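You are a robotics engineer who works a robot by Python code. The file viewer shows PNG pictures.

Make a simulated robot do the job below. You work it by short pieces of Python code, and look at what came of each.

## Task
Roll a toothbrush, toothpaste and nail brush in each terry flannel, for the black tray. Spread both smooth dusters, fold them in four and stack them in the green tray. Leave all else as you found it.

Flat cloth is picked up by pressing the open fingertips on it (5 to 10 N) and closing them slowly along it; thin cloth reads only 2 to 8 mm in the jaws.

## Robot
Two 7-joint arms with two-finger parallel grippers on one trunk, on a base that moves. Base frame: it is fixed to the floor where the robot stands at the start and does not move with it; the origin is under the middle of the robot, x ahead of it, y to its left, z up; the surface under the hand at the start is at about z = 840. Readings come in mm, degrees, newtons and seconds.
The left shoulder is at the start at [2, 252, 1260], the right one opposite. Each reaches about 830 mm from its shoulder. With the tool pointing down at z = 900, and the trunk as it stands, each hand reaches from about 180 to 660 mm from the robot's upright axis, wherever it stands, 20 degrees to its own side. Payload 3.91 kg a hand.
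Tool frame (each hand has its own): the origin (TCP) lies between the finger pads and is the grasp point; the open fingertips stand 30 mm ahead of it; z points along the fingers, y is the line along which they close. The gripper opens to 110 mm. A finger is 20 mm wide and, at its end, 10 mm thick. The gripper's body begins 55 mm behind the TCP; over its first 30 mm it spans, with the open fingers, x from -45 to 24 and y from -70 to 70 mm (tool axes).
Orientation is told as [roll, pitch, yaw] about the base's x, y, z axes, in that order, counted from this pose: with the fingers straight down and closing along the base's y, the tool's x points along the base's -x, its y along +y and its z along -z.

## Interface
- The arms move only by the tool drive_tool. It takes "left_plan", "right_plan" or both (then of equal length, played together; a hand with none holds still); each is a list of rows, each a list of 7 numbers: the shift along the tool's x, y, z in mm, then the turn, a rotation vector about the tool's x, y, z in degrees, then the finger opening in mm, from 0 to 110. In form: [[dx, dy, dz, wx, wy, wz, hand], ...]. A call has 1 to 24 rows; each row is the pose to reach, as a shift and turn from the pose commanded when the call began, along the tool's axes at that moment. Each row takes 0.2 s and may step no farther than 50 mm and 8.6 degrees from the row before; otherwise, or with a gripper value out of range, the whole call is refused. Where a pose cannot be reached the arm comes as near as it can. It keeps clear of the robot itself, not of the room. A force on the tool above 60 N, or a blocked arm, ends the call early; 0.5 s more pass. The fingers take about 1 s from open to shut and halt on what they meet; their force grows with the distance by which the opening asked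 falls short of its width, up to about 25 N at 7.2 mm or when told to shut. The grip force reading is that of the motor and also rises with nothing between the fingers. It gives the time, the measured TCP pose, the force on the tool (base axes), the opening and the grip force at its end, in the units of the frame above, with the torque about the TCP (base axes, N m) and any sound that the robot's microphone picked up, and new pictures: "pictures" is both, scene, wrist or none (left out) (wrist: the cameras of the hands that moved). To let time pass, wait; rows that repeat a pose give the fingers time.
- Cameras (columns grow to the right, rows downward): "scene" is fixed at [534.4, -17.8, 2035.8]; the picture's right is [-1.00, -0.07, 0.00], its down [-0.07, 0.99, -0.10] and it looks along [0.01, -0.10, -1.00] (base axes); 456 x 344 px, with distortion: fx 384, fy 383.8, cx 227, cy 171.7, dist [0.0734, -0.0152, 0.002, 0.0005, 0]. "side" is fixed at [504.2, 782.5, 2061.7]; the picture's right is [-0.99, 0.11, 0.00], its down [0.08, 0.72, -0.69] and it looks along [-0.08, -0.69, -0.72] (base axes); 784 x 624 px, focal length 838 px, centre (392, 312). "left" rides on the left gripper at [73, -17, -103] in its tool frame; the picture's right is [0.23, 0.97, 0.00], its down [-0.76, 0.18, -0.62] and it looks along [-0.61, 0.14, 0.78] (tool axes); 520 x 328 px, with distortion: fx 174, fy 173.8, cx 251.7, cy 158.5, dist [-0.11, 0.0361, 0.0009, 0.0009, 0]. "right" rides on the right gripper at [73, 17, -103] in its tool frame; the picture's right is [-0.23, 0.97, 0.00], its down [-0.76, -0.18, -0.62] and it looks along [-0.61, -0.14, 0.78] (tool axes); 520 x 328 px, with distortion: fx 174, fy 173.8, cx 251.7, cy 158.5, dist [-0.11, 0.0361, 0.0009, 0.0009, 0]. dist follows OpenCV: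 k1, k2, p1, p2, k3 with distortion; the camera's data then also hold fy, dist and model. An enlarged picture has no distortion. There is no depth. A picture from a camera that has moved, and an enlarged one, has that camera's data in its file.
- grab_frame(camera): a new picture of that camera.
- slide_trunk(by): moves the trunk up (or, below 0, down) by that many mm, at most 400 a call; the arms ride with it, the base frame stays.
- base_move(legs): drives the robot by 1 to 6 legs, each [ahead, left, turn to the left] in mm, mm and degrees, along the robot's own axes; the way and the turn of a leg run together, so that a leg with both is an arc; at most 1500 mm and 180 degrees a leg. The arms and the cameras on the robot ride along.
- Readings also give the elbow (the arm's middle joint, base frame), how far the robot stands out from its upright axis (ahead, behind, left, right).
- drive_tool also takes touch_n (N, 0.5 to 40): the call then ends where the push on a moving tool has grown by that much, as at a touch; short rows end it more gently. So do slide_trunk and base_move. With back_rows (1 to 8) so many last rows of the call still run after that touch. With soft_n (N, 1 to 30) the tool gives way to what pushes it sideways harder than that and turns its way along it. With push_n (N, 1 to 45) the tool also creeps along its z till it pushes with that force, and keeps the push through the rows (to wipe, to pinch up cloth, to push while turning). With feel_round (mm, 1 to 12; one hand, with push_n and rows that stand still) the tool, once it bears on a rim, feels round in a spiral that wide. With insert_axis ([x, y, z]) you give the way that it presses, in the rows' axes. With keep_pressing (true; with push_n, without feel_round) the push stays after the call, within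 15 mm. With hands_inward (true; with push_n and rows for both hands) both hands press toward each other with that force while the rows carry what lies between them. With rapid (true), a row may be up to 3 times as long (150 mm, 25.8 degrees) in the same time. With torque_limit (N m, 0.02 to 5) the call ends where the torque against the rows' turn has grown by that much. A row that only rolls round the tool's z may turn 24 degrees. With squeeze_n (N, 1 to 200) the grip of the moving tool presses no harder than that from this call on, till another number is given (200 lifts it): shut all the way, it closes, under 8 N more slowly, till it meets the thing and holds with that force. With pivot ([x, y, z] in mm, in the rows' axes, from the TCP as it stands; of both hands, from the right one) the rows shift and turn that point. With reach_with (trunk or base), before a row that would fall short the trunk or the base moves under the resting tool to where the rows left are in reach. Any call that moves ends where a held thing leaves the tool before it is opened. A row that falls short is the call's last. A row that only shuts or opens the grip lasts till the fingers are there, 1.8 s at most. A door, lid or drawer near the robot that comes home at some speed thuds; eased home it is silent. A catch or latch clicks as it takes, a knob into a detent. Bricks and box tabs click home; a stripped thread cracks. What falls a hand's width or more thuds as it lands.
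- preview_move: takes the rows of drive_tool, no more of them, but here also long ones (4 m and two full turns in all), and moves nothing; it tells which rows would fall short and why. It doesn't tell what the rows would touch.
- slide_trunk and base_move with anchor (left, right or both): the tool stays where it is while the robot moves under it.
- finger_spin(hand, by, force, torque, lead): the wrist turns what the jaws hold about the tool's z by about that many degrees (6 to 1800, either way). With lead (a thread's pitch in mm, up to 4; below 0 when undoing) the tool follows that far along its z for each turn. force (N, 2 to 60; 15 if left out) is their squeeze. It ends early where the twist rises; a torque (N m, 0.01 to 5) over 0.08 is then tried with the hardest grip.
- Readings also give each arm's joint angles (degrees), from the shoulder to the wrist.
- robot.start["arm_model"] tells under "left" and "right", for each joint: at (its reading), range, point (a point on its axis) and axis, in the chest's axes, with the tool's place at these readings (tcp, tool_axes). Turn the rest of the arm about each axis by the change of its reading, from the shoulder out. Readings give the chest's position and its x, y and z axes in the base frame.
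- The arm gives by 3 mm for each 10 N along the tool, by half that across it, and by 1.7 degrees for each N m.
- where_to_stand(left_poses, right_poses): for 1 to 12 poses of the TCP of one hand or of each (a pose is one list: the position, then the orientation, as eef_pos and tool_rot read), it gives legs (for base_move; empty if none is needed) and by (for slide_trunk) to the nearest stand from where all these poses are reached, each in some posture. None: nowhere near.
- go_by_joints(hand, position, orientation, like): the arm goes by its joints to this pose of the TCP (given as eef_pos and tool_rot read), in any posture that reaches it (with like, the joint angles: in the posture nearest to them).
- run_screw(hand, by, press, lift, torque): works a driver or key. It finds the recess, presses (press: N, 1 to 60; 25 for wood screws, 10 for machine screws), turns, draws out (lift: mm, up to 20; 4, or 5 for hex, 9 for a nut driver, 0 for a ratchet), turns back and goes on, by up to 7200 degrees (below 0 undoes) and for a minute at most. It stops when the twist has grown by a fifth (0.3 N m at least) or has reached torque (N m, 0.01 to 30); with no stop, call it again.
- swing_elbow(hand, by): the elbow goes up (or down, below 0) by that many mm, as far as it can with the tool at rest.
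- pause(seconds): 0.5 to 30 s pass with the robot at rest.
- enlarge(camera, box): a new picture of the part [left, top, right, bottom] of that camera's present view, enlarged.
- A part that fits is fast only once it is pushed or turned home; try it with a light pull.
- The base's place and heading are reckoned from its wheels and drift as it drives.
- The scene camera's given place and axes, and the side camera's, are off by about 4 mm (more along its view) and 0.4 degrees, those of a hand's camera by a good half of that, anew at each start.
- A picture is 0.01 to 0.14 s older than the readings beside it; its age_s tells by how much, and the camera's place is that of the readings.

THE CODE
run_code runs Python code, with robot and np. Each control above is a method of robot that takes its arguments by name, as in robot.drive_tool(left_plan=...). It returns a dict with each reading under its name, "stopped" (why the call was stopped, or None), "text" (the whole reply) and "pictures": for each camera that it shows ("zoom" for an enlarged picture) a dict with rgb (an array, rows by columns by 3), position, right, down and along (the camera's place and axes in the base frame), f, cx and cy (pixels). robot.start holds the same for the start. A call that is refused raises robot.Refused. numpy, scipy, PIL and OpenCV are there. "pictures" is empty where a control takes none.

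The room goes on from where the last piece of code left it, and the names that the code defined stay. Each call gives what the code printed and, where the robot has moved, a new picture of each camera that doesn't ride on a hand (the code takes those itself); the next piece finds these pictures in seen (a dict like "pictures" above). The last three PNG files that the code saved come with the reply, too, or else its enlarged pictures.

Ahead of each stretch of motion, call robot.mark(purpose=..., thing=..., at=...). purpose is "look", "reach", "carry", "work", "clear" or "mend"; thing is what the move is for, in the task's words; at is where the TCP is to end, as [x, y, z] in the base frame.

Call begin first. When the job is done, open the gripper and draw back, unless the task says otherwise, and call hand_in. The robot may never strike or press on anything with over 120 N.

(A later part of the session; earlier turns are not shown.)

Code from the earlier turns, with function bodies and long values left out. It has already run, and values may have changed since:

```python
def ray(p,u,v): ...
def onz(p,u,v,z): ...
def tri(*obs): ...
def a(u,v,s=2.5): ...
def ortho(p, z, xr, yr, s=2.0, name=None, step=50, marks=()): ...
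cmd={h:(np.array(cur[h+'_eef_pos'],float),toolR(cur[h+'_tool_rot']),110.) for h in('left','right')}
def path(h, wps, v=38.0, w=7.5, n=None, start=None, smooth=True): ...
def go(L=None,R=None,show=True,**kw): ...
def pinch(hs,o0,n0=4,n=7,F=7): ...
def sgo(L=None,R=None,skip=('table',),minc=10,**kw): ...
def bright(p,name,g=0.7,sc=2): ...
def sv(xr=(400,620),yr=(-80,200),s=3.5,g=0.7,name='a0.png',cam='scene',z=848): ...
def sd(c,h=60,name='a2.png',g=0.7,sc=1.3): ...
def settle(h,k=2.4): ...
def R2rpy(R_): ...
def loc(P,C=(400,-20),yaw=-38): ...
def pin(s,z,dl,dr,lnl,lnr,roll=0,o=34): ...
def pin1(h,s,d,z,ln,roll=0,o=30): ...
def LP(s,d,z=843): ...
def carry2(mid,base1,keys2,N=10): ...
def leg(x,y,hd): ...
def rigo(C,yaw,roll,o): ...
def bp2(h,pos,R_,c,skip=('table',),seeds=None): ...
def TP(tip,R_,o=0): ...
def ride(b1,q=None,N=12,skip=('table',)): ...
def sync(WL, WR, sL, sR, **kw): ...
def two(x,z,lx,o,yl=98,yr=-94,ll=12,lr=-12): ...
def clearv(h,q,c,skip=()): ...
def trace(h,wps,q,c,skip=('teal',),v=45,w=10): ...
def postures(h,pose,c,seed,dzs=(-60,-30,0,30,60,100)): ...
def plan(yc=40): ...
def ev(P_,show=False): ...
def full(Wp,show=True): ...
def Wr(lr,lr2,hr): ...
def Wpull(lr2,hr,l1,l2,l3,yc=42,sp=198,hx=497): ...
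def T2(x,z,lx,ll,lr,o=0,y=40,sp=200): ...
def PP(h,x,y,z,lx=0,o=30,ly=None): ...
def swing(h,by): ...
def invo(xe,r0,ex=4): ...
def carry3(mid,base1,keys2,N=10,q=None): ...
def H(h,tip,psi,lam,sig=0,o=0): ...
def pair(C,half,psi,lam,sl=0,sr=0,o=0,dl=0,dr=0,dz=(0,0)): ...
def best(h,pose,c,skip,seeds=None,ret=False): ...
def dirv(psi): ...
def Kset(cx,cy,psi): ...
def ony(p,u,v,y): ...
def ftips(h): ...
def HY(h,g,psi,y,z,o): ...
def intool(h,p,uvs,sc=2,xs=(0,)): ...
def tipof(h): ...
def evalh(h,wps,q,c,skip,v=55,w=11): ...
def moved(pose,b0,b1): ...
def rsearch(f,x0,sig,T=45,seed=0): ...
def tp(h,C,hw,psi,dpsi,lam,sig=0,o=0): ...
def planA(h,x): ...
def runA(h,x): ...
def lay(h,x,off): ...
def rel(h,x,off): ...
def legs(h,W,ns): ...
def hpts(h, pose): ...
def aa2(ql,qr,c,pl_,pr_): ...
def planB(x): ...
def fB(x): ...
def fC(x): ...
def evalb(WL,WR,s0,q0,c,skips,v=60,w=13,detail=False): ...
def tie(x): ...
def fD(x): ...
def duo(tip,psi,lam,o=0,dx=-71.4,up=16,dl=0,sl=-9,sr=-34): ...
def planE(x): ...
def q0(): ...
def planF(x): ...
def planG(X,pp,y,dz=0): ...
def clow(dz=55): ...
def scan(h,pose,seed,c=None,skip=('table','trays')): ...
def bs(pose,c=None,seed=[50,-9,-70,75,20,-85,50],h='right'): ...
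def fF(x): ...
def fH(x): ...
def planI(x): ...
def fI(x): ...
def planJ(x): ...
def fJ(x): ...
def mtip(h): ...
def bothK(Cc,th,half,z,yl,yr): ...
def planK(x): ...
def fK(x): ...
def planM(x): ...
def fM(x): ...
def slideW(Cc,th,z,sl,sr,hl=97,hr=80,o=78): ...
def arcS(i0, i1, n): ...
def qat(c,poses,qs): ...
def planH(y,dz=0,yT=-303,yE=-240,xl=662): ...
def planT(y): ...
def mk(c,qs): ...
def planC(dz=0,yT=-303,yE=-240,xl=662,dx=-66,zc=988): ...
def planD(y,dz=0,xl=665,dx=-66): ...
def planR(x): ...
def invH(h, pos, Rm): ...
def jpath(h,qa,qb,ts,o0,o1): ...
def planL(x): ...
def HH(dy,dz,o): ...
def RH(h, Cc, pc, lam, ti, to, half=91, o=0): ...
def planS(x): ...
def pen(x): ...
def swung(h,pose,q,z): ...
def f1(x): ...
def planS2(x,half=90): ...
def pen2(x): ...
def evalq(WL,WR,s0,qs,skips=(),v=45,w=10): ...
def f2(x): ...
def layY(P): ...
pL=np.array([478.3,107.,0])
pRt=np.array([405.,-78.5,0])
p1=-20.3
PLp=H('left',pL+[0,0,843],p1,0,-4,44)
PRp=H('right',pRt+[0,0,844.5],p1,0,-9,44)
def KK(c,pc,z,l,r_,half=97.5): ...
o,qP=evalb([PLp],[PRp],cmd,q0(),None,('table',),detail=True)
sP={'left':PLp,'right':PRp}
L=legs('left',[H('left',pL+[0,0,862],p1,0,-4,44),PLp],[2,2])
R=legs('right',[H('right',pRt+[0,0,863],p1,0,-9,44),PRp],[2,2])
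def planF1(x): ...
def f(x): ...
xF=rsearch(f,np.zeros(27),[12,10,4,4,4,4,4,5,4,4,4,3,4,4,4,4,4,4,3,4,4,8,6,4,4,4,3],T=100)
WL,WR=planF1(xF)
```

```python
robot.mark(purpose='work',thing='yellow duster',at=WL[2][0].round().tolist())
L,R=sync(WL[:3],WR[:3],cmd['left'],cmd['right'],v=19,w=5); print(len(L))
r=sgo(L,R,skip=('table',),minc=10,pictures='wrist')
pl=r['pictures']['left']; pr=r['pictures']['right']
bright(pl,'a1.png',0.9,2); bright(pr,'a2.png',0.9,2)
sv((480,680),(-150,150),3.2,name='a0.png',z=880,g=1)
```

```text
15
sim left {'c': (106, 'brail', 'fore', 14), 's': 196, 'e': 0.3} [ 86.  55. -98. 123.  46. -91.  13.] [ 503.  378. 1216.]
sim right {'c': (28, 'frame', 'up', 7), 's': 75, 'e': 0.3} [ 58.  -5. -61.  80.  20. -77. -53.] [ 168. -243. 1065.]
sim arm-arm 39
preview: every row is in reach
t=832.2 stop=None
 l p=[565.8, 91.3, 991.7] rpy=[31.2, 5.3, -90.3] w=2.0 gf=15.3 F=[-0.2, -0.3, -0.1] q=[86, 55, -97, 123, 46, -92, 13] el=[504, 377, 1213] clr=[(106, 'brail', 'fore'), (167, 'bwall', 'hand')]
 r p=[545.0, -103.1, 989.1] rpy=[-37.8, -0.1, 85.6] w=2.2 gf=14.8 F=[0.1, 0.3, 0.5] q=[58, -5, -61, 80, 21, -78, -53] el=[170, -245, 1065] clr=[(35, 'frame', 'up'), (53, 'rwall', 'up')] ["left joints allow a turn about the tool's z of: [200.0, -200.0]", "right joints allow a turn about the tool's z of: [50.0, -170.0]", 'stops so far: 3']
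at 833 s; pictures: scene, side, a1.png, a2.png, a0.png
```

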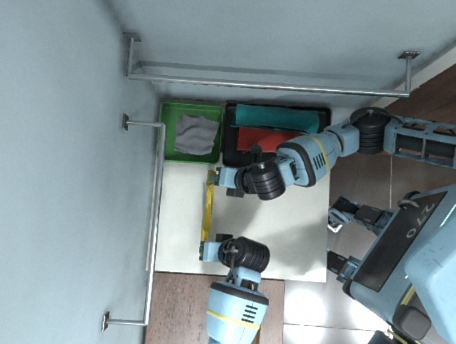

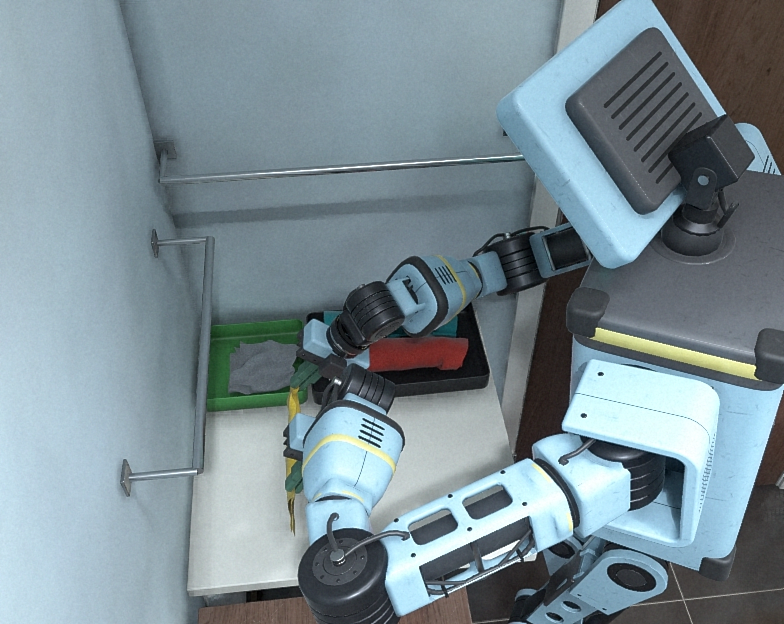

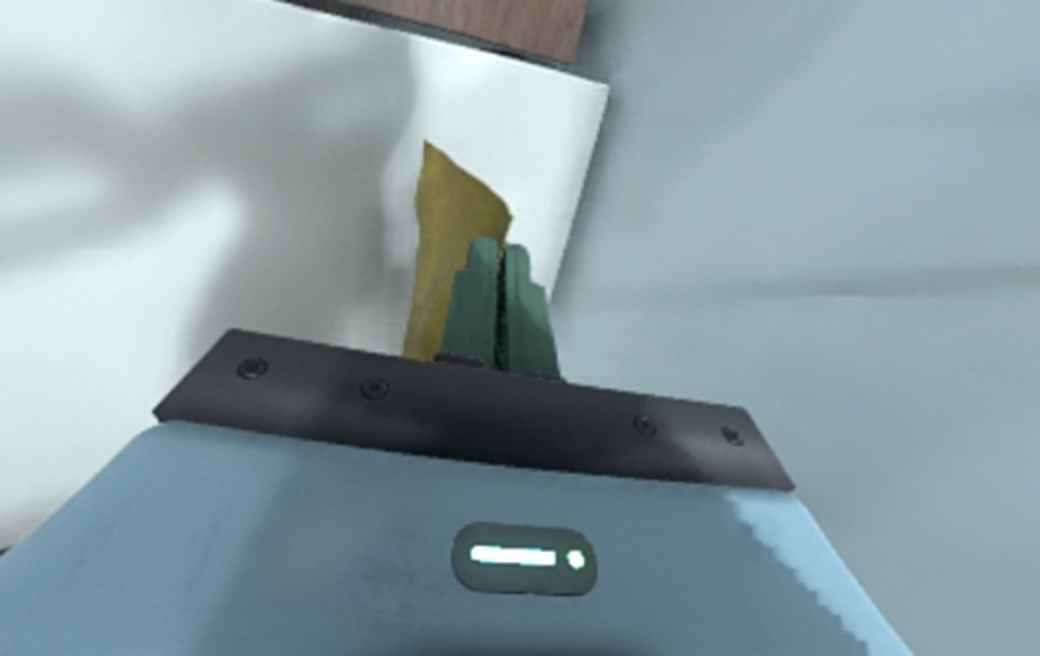

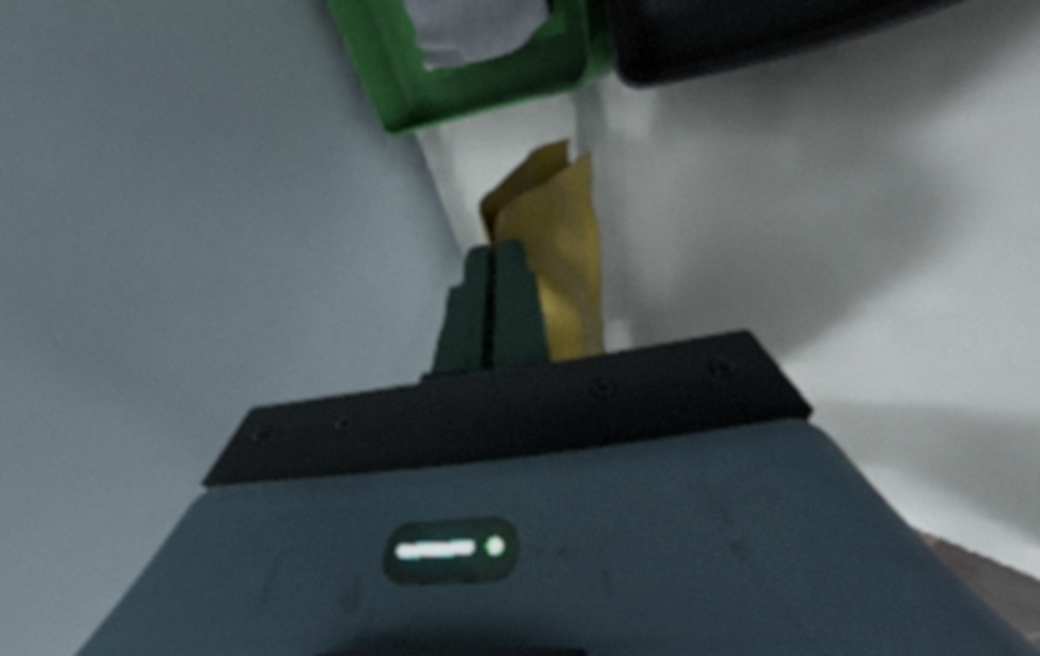

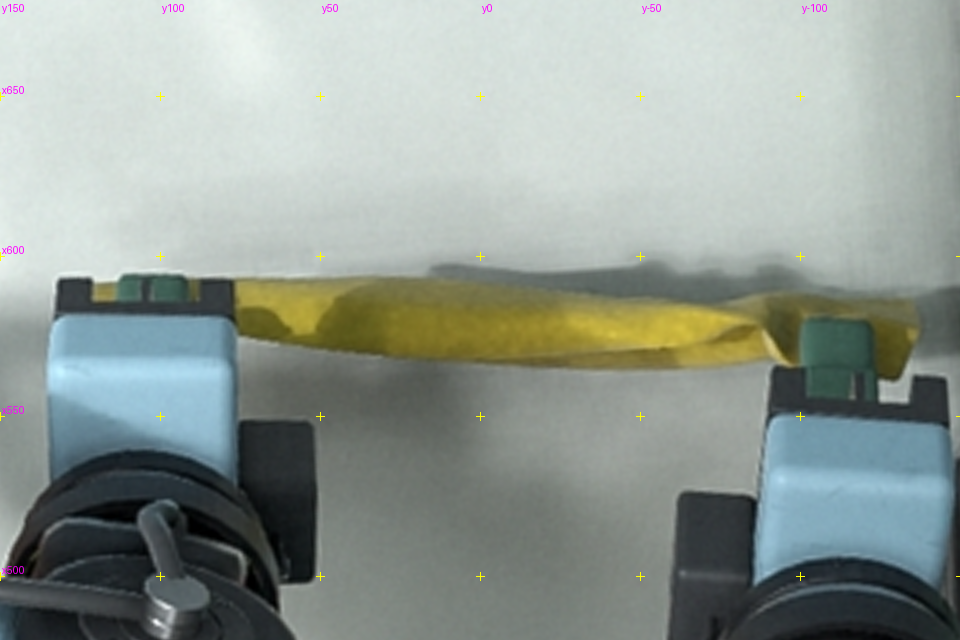

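```python
pd=sd([580,105,890],70,'a0.png',g=0.9)
def onx(p,u,v,x):
    o,dd=ray(p,u,v); return (o+dd*(x-o[0])/dd[0]).round(1)
for z in (845,855,865): print(z,onz(pl,*a(427,141,2),z).round(),onz(pr,*a(568,141,2),z).round(),onz(pr,*a(589,154,2),z).round())
print(tri((seen['side'],294,533),(pl,*a(427,141,2))))
```

```text
845 [591. 121. 845.] [ 594. -123.  845.] [ 581. -113.  845.]
855 [587. 123. 855.] [ 588. -125.  855.] [ 575. -116.  855.]
865 [583. 124. 865.] [ 582. -128.  865.] [ 570. -118.  865.]
(array([578.7, 124.6, 884.8]), [4.3, 4.3])
at 833 s; pictures: a0.png
```

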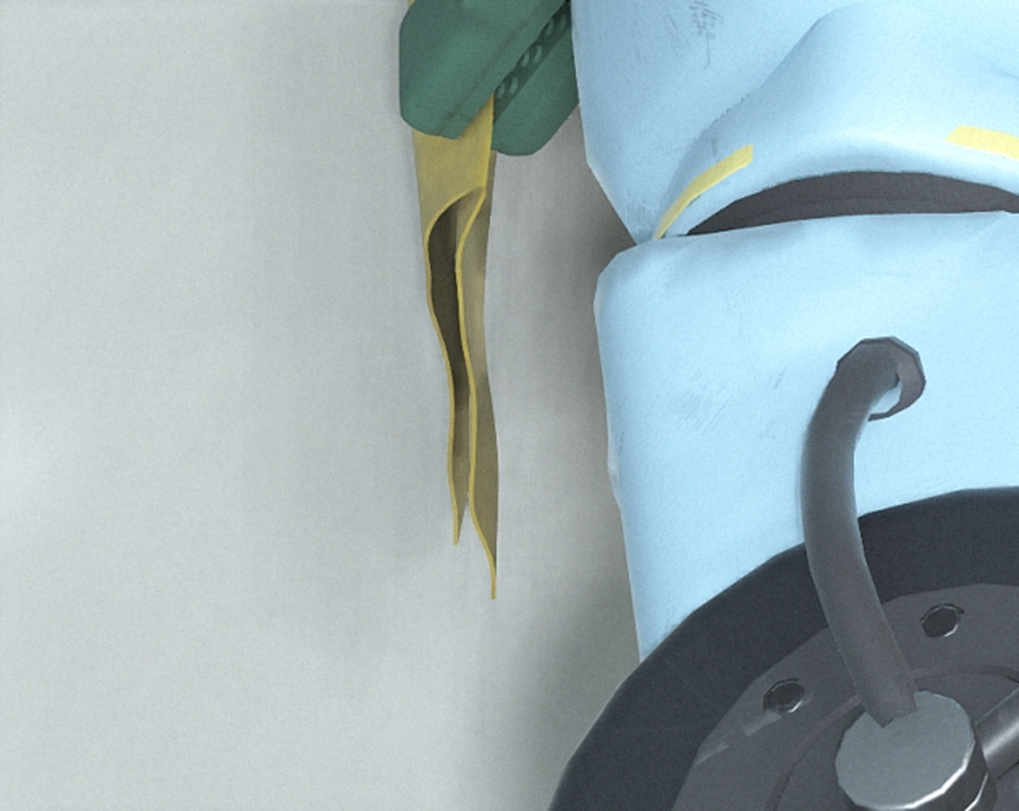

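```python
robot.mark(purpose='work',thing='yellow duster',at=WL[-1][0].round().tolist())
L,R=sync(WL[3:],WR[3:],cmd['left'],cmd['right'],v=15,w=5); print(len(L))
r=sgo(L,R,skip=('table',),minc=10,pictures='wrist')
pl=r['pictures']['left']; pr=r['pictures']['right']
bright(pl,'a1.png',0.9,2); bright(pr,'a2.png',0.9,2)
sv((380,620),(-150,150),3.2,name='a0.png',z=843,g=1)
```

```text
13
sim left {'c': (112, 'brail', 'fore', 0), 's': 117, 'e': 0.3} [  70.   47. -105.  129.   34.  -94.   31.] [ 493.  346. 1140.]
sim right {'c': (26, 'frame', 'up', 12), 's': 85, 'e': 0.3} [ 44.   3. -65.  94.  20. -89. -42.] [  97. -254.  999.]
sim arm-arm 33
preview: every row is in reach
t=835.9 stop=None
 l p=[437.7, 99.7, 879.9] rpy=[25.4, 5.8, -91.0] w=2.0 gf=15.1 F=[0.3, -0.3, 0.3] q=[70, 47, -105, 129, 34, -95, 31] el=[493, 346, 1139] clr=[(131, 'box', 'hand'), (142, 'counter', 'hand')]
 r p=[420.5, -93.9, 880.8] rpy=[-21.8, -2.5, 77.5] w=2.2 gf=14.9 F=[-0.5, 0.5, 0.4] q=[44, 3, -65, 93, 20, -89, -42] el=[97, -254, 999] clr=[(26, 'frame', 'up'), (44, 'rwall', 'up')] ["left joints allow a turn about the tool's z of: [230.0, -220.0]", "right joints allow a turn about the tool's z of: [70.0, -190.0]", 'stops so far: 3']
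at 836 s; pictures: scene, side, a1.png, a2.png, a0.png
```

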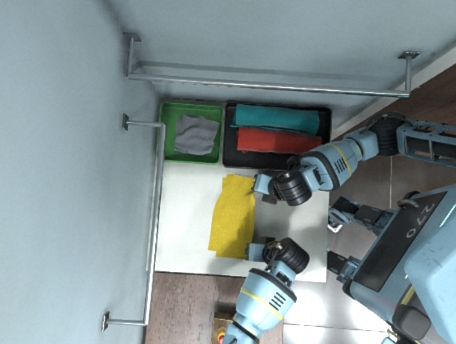

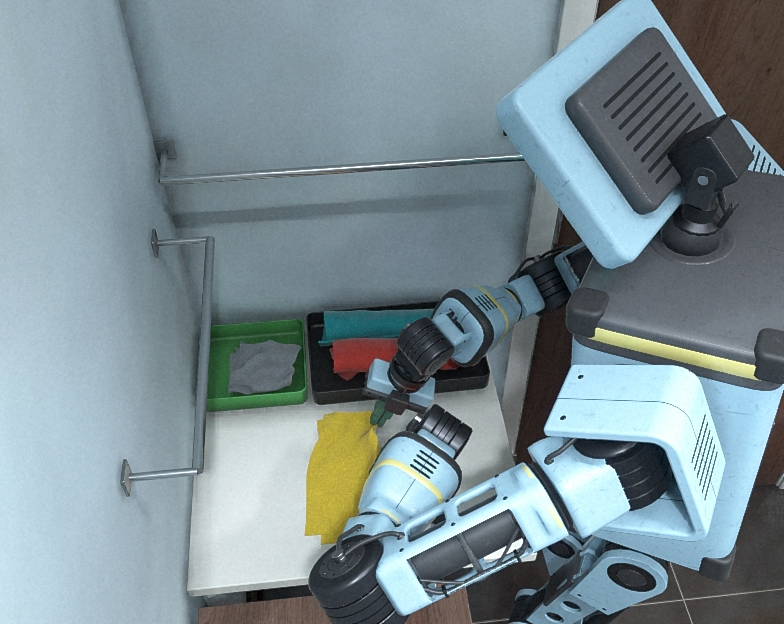

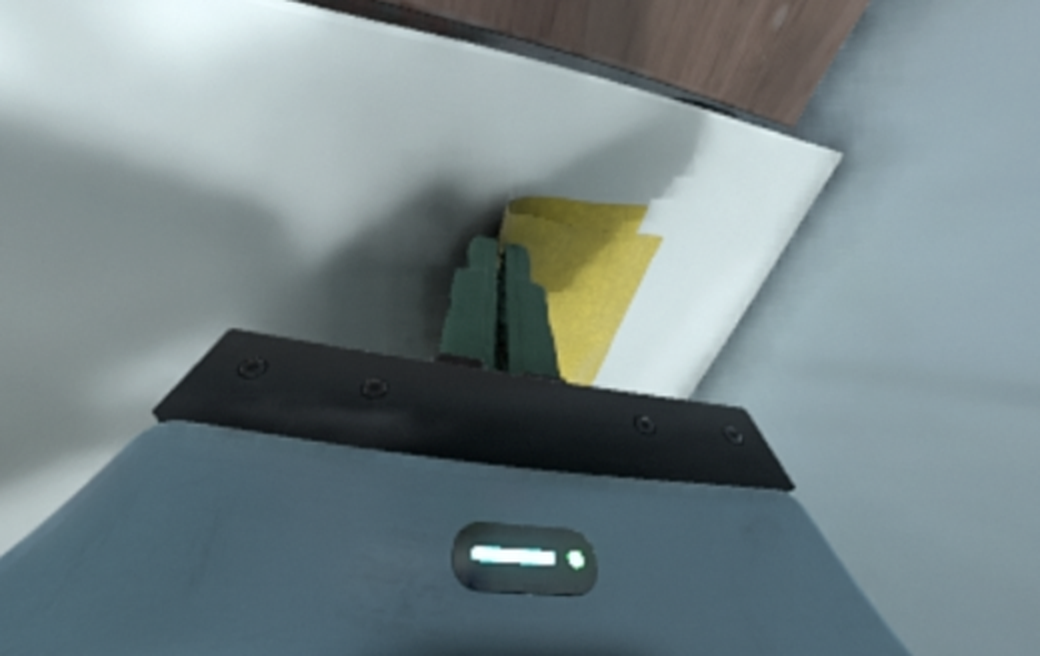

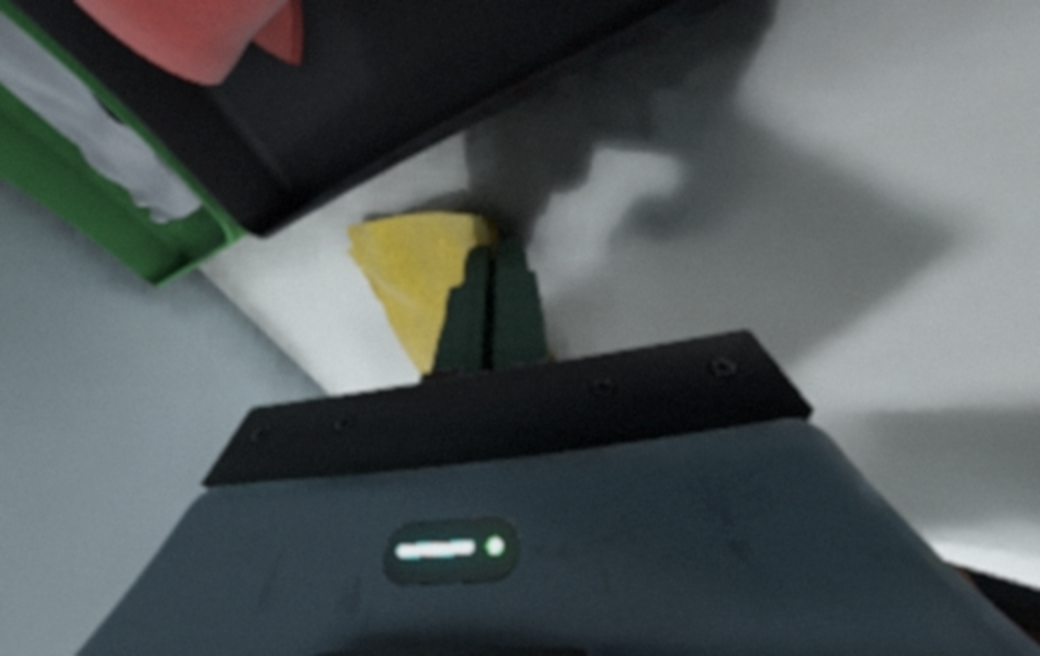

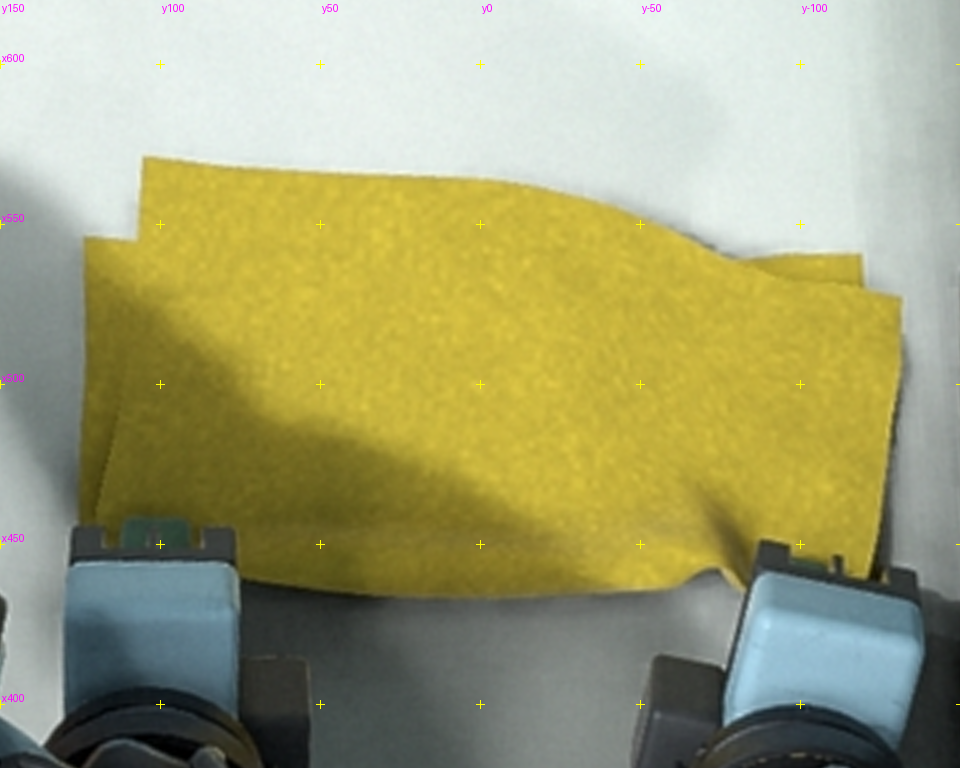

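```python
pL_=cmd['left']; dd=dirv(-4)
W=[(pL_[0],pL_[1],24),(pL_[0]-dd*22+[0,0,1],pL_[1],24),H('left',[436,100,885],-4,-16,-12,20),H('left',[560,94,882],-6,-10,-2,0),H('left',[572,92,866],-6,-10,0,0)]
o,q=evalb(W,[cmd['right']]*5,cmd,q0(),None,('table',),v=30,w=7,detail=True)
L=legs('left',W,[1,2,1,4,1])
robot.mark(purpose='mend',thing='yellow duster',at=W[-1][0].round().tolist())
r=sgo(L,None,skip=('table',),minc=10,pictures='wrist')
pl=r['pictures']['left']; bright(pl,'a2.png',1.0,2)
ortho(pl,842,(400,620),(-20,160),4,'a1.png',25)
sv((380,620),(-150,150),3.2,name='a0.png',z=843,g=1)
```

```text
0 (54, 'err') (31, 'frame up') 72 [70, 47, -105, 129, 34, -95, 31] [44, 3, -65, 94, 21, -89, -42] [97, -254, 999]
1 (46, 'jl') (31, 'frame up') 74 [69, 46, -106, 132, 33, -98, 34] [44, 3, -65, 94, 21, -89, -42] [97, -254, 999]
2 (50, 'jl') (31, 'frame up') 52 [74, 46, -99, 129, 52, -99, 28] [44, 3, -65, 94, 21, -89, -42] [97, -254, 999]
3 (54, 'err') (31, 'frame up') 66 [77, 56, -94, 111, 61, -77, -3] [44, 3, -65, 94, 21, -89, -42] [97, -254, 999]
4 (54, 'err') (31, 'frame up') 139 [76, 56, -94, 108, 61, -72, -5] [44, 3, -65, 94, 21, -89, -42] [97, -254, 999]
sim left {'c': (91, 'brail', 'fore', 7), 's': 97, 'e': 0.2} [ 76.  56. -94. 108.  61. -72.  -5.] [ 495.  386. 1180.]
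sim arm-arm 15
preview: every row is in reach
Traceback (most recent call last):
  File "code468", line 6, in <module>
    r=sgo(L,None,skip=('table',),minc=10,pictures='wrist')
  File "code39", line 34, in sgo
    return go(L,R,**kw)
  File "code20", line 40, in go
    r=robot.drive_tool(**args,**kw); upd(r,show and (i1==n or r['stopped'] is not None))
Refused: row 4 steps farther than a row can; nothing moved
at 836 s; pictures: scene, side
```

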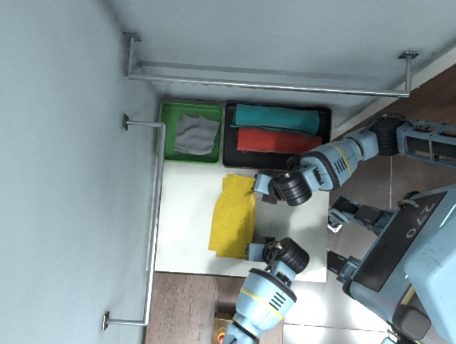

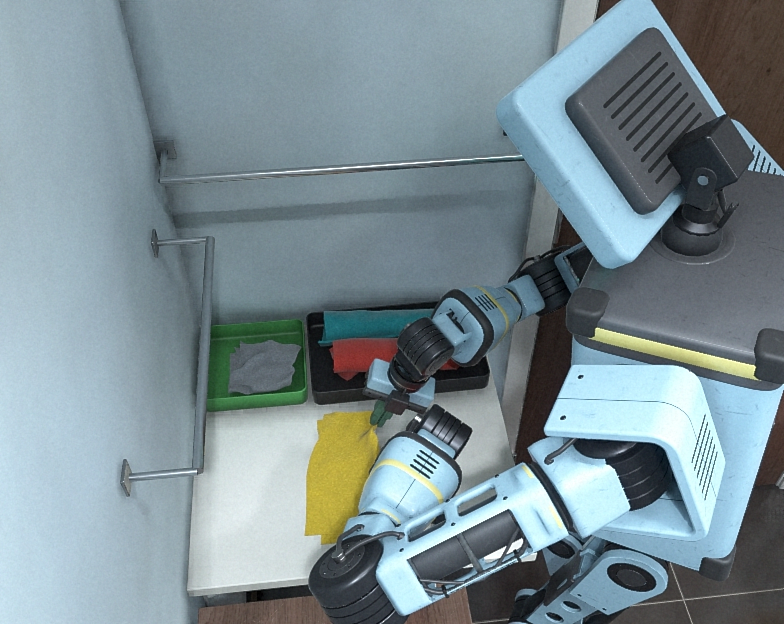

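```python
W[2]=H('left',[436,100,885],-4,-18,-9,20)
L=legs('left',W,[1,2,2,4,1])
r=sgo(L,None,skip=('table',),minc=10,pictures='wrist')
pl=r['pictures']['left']; bright(pl,'a2.png',1.0,2)
ortho(pl,842,(400,620),(-20,160),4,'a1.png',25)
sv((380,620),(-150,150),3.2,name='a0.png',z=843,g=1)
```

```text
sim left {'c': (90, 'brail', 'fore', 9), 's': 97, 'e': 0.2} [ 76.  56. -95. 108.  61. -72.  -5.] [ 495.  386. 1182.]
sim arm-arm 25
preview: every row is in reach
t=838.7 stop=None
 l p=[567.9, 93.8, 895.2] rpy=[10.0, 0.4, -95.6] w=0.0 gf=14.6 F=[-0.2, -0.3, 0.0] q=[76, 56, -95, 107, 61, -72, -5] el=[495, 385, 1183] clr=[(89, 'brail', 'fore'), (135, 'bwall', 'hand')]
 r p=[420.6, -93.9, 881.1] rpy=[-21.8, -2.5, 77.5] w=2.2 gf=15.0 F=[-0.5, 0.4, 0.5] q=[44, 3, -65, 93, 20, -89, -42] el=[97, -253, 1000] clr=[(27, 'frame', 'up'), (45, 'rwall', 'up')] ["left joints allow a turn about the tool's z of: [170.0, -250.0]", 'stops so far: 3']
at 839 s; pictures: scene, side, a2.png, a1.png, a0.png
```

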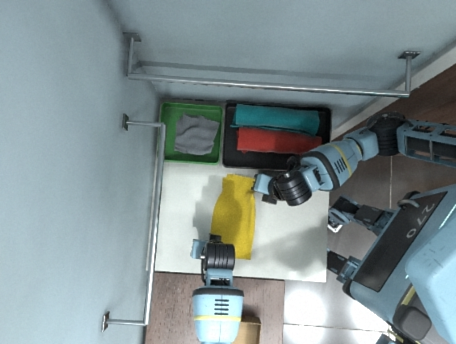

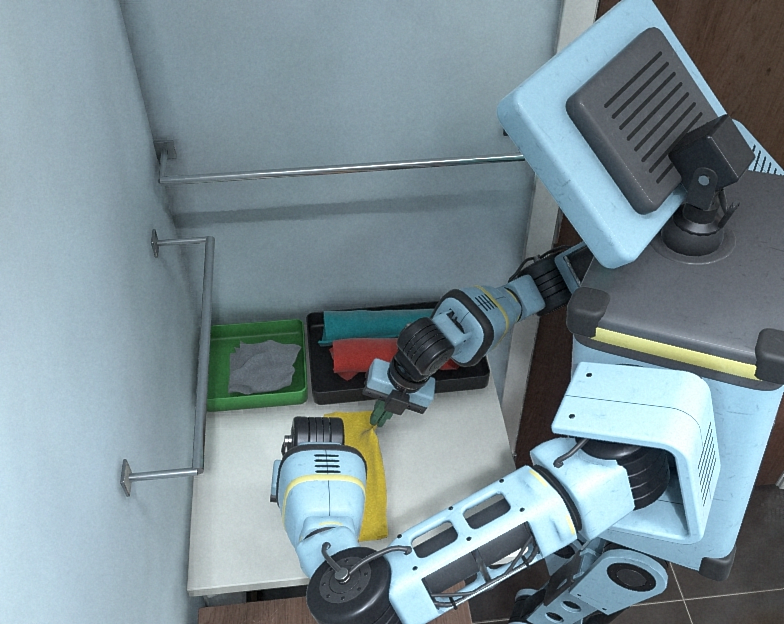

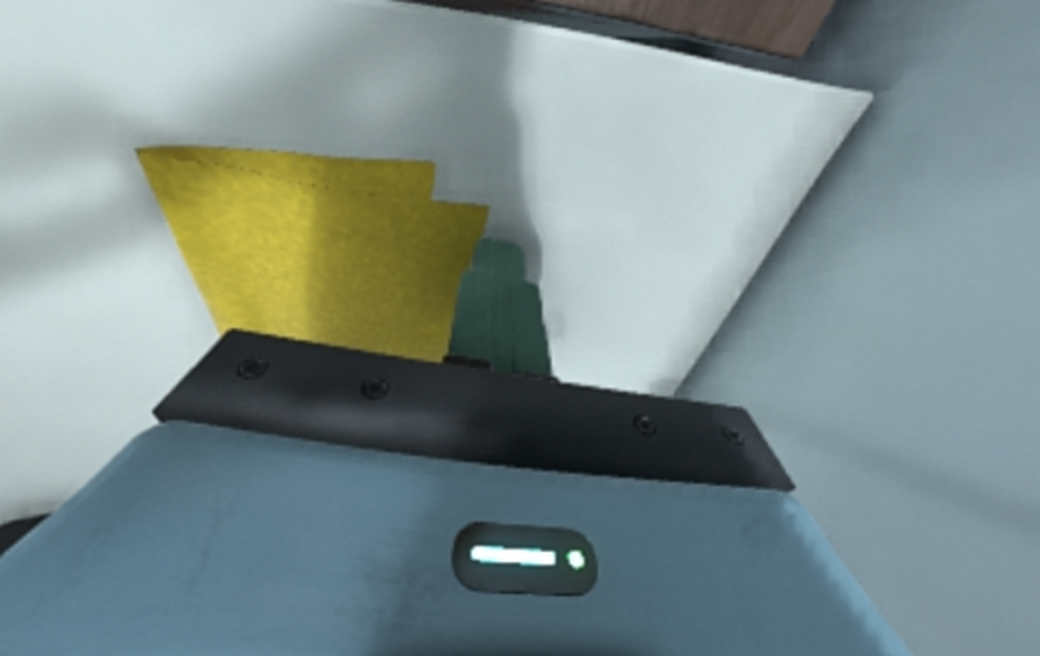

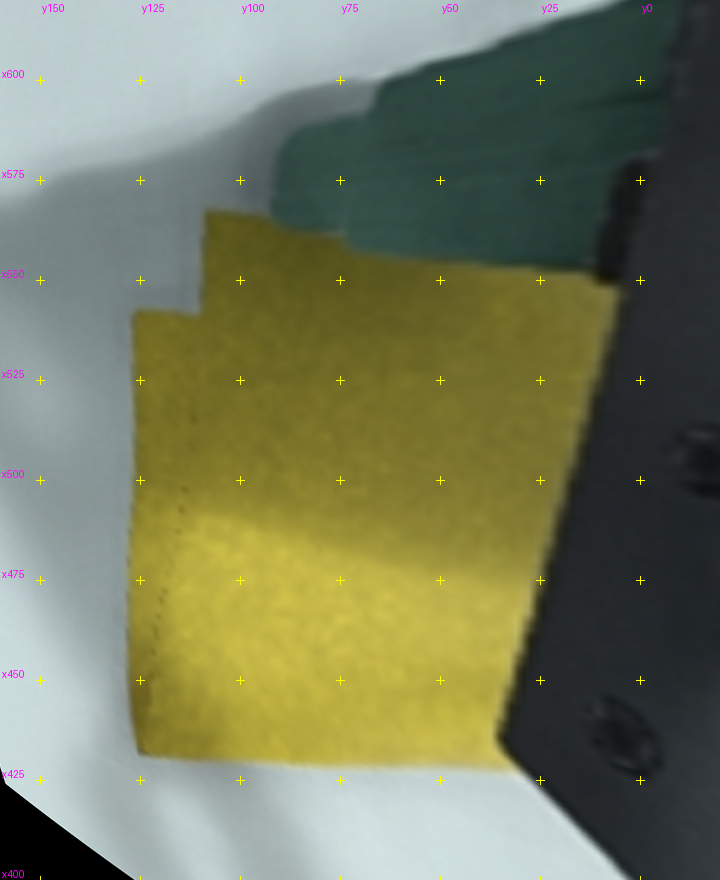

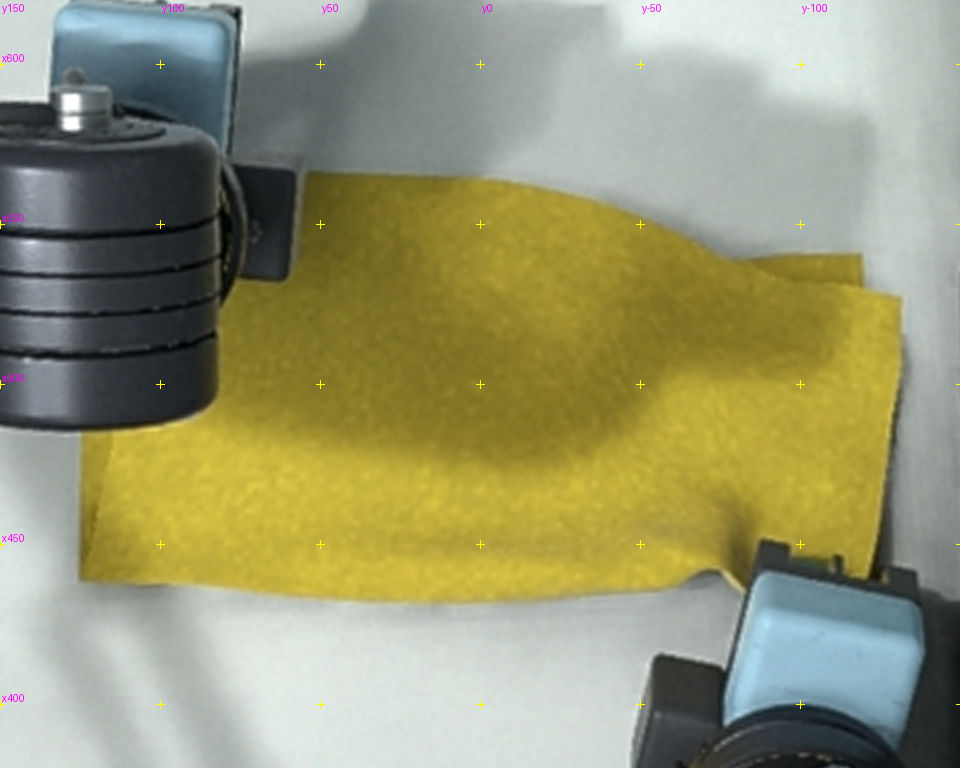

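```python
robot.mark(purpose='mend',thing='yellow duster',at=[544,111,872])
P0=H('left',[568,96,844.5],-6,-8,0,0)
r=go(path('left',[P0],n=2),None,show=False)
P1=H('left',[548,112,844.5],0,-8,0,0)
r=go([P0]*3+path('left',[P1],n=5,start=P0),None,push_n=4,pictures='wrist')
print(mtip('left'))
pl=r['pictures']['left']; bright(pl,'a2.png',1.0,2)
ortho(pl,842,(400,620),(-20,160),4,'a1.png',25)
sv((380,620),(-150,150),3.2,name='a0.png',z=843,g=1)
```

```text
t=841.4 stop=None
 l p=[545.2, 111.7, 871.8] rpy=[8.4, 0.2, -89.9] w=0.0 gf=13.9 F=[1.6, -1.0, 6.8] q=[72, 57, -95, 110, 59, -71, 3] el=[488, 397, 1172] clr=[(111, 'box', 'hand'), (111, 'brail', 'fore')]
 r p=[420.0, -93.9, 880.7] rpy=[-21.8, -2.5, 77.5] w=2.2 gf=15.1 F=[-0.3, 0.5, 0.4] q=[44, 3, -65, 93, 20, -89, -42] el=[97, -253, 1000] clr=[(26, 'frame', 'up'), (44, 'rwall', 'up')] ["left joints allow a turn about the tool's z of: [180.0, -180.0]", 'stops so far: 3']
[549.58230337 111.81124487 842.12201082]
at 841 s; pictures: scene, side, a2.png, a1.png, a0.png
```

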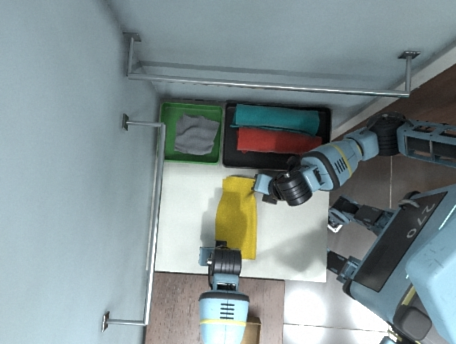

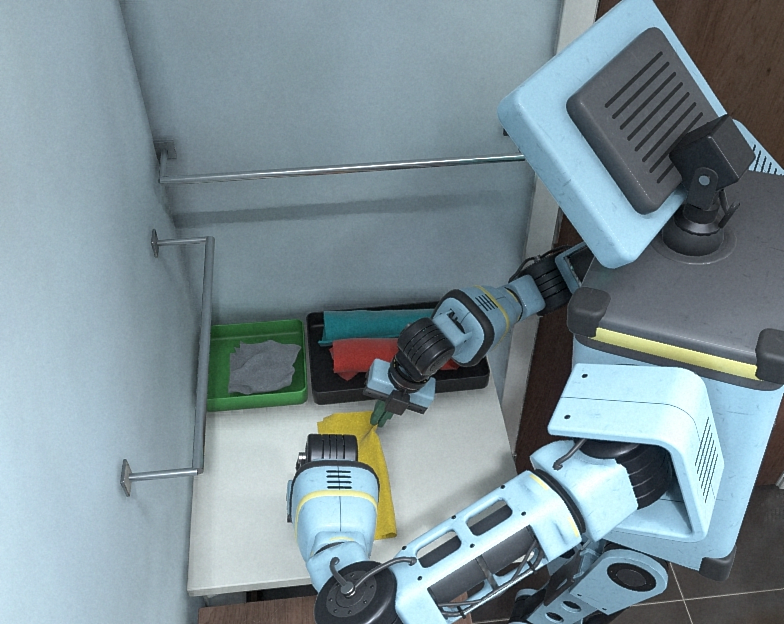

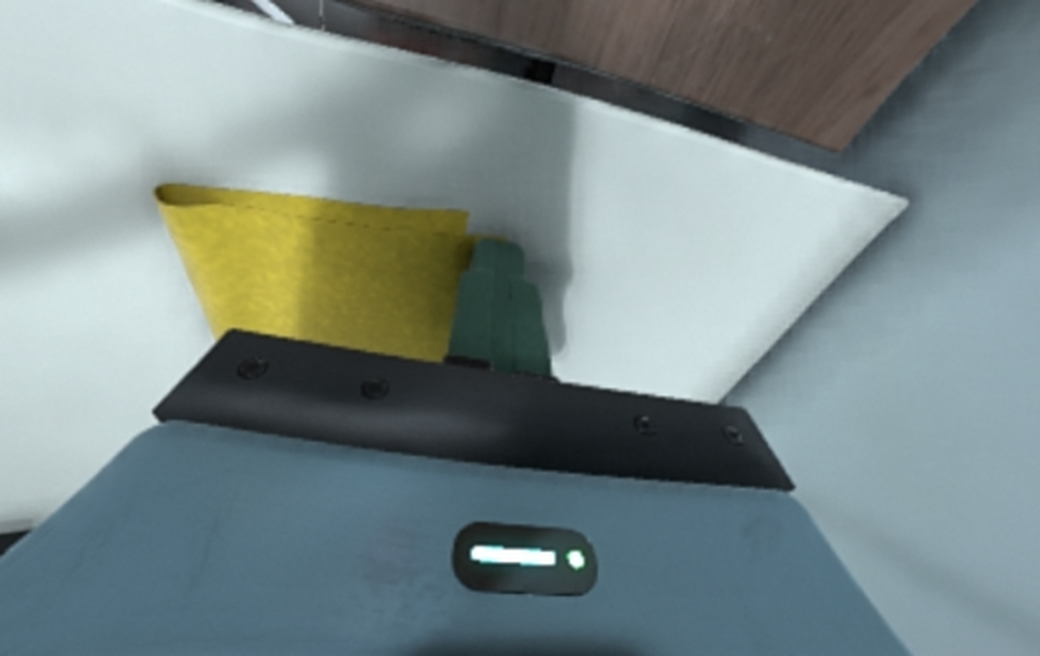

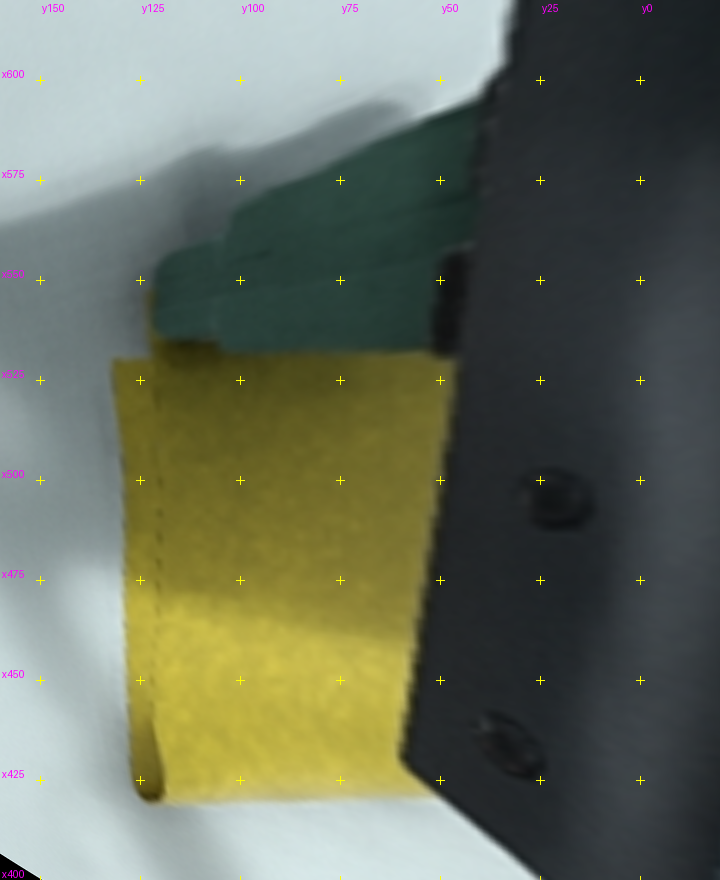

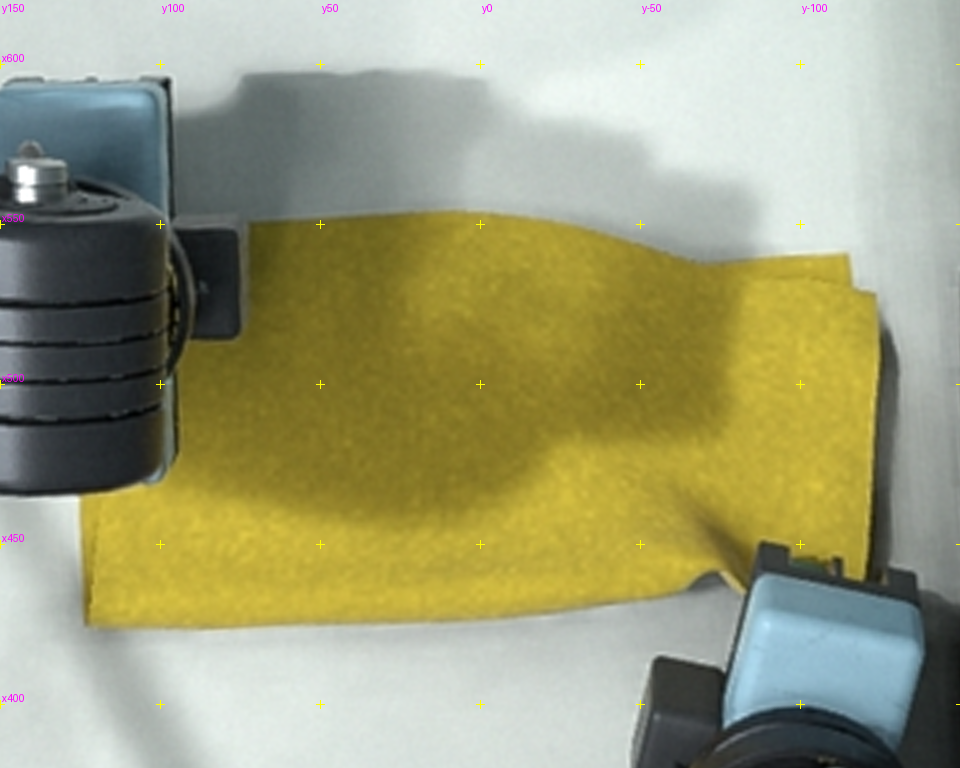

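```python
settle('left')
P2=H('left',[531,122,844.5],5,-8,0,0); P1=H('left',[548,112,844.5],0,-8,0,0)
P1=(cmd['left'][0],cmd['left'][1],0); P2=(P2[0]-[0,0,P2[0][2]-P1[0][2]],P2[1],0)
robot.mark(purpose='mend',thing='yellow duster',at=P2[0].round().tolist())
r=go(path('left',[P2],n=5,start=P1),None,push_n=4,pictures='wrist')
print(mtip('left'))
pl=r['pictures']['left']; bright(pl,'a2.png',1.0,2)
ortho(pl,842,(380,600),(-20,160),4,'a1.png',25)
sv((380,620),(-150,150),3.2,name='a0.png',z=843,g=1)
```

```text
t=842.8 stop=None
 l p=[527.2, 122.3, 871.5] rpy=[7.6, -0.1, -84.8] w=0.0 gf=14.0 F=[0.6, -1.5, 4.5] q=[71, 59, -95, 113, 58, -72, 9] el=[483, 408, 1172] clr=[(104, 'box', 'hand'), (120, 'brail', 'fore')]
 r p=[420.2, -94.0, 880.6] rpy=[-21.8, -2.5, 77.5] w=2.2 gf=15.6 F=[-0.4, 0.0, 0.4] q=[44, 3, -65, 93, 20, -89, -42] el=[97, -253, 1000] clr=[(26, 'frame', 'up'), (44, 'rwall', 'up')] ["left joints allow a turn about the tool's z of: [190.0, -170.0]", 'stops so far: 3']
[531.15606609 122.60791584 841.76357908]
at 843 s; pictures: scene, side, a2.png, a1.png, a0.png
```

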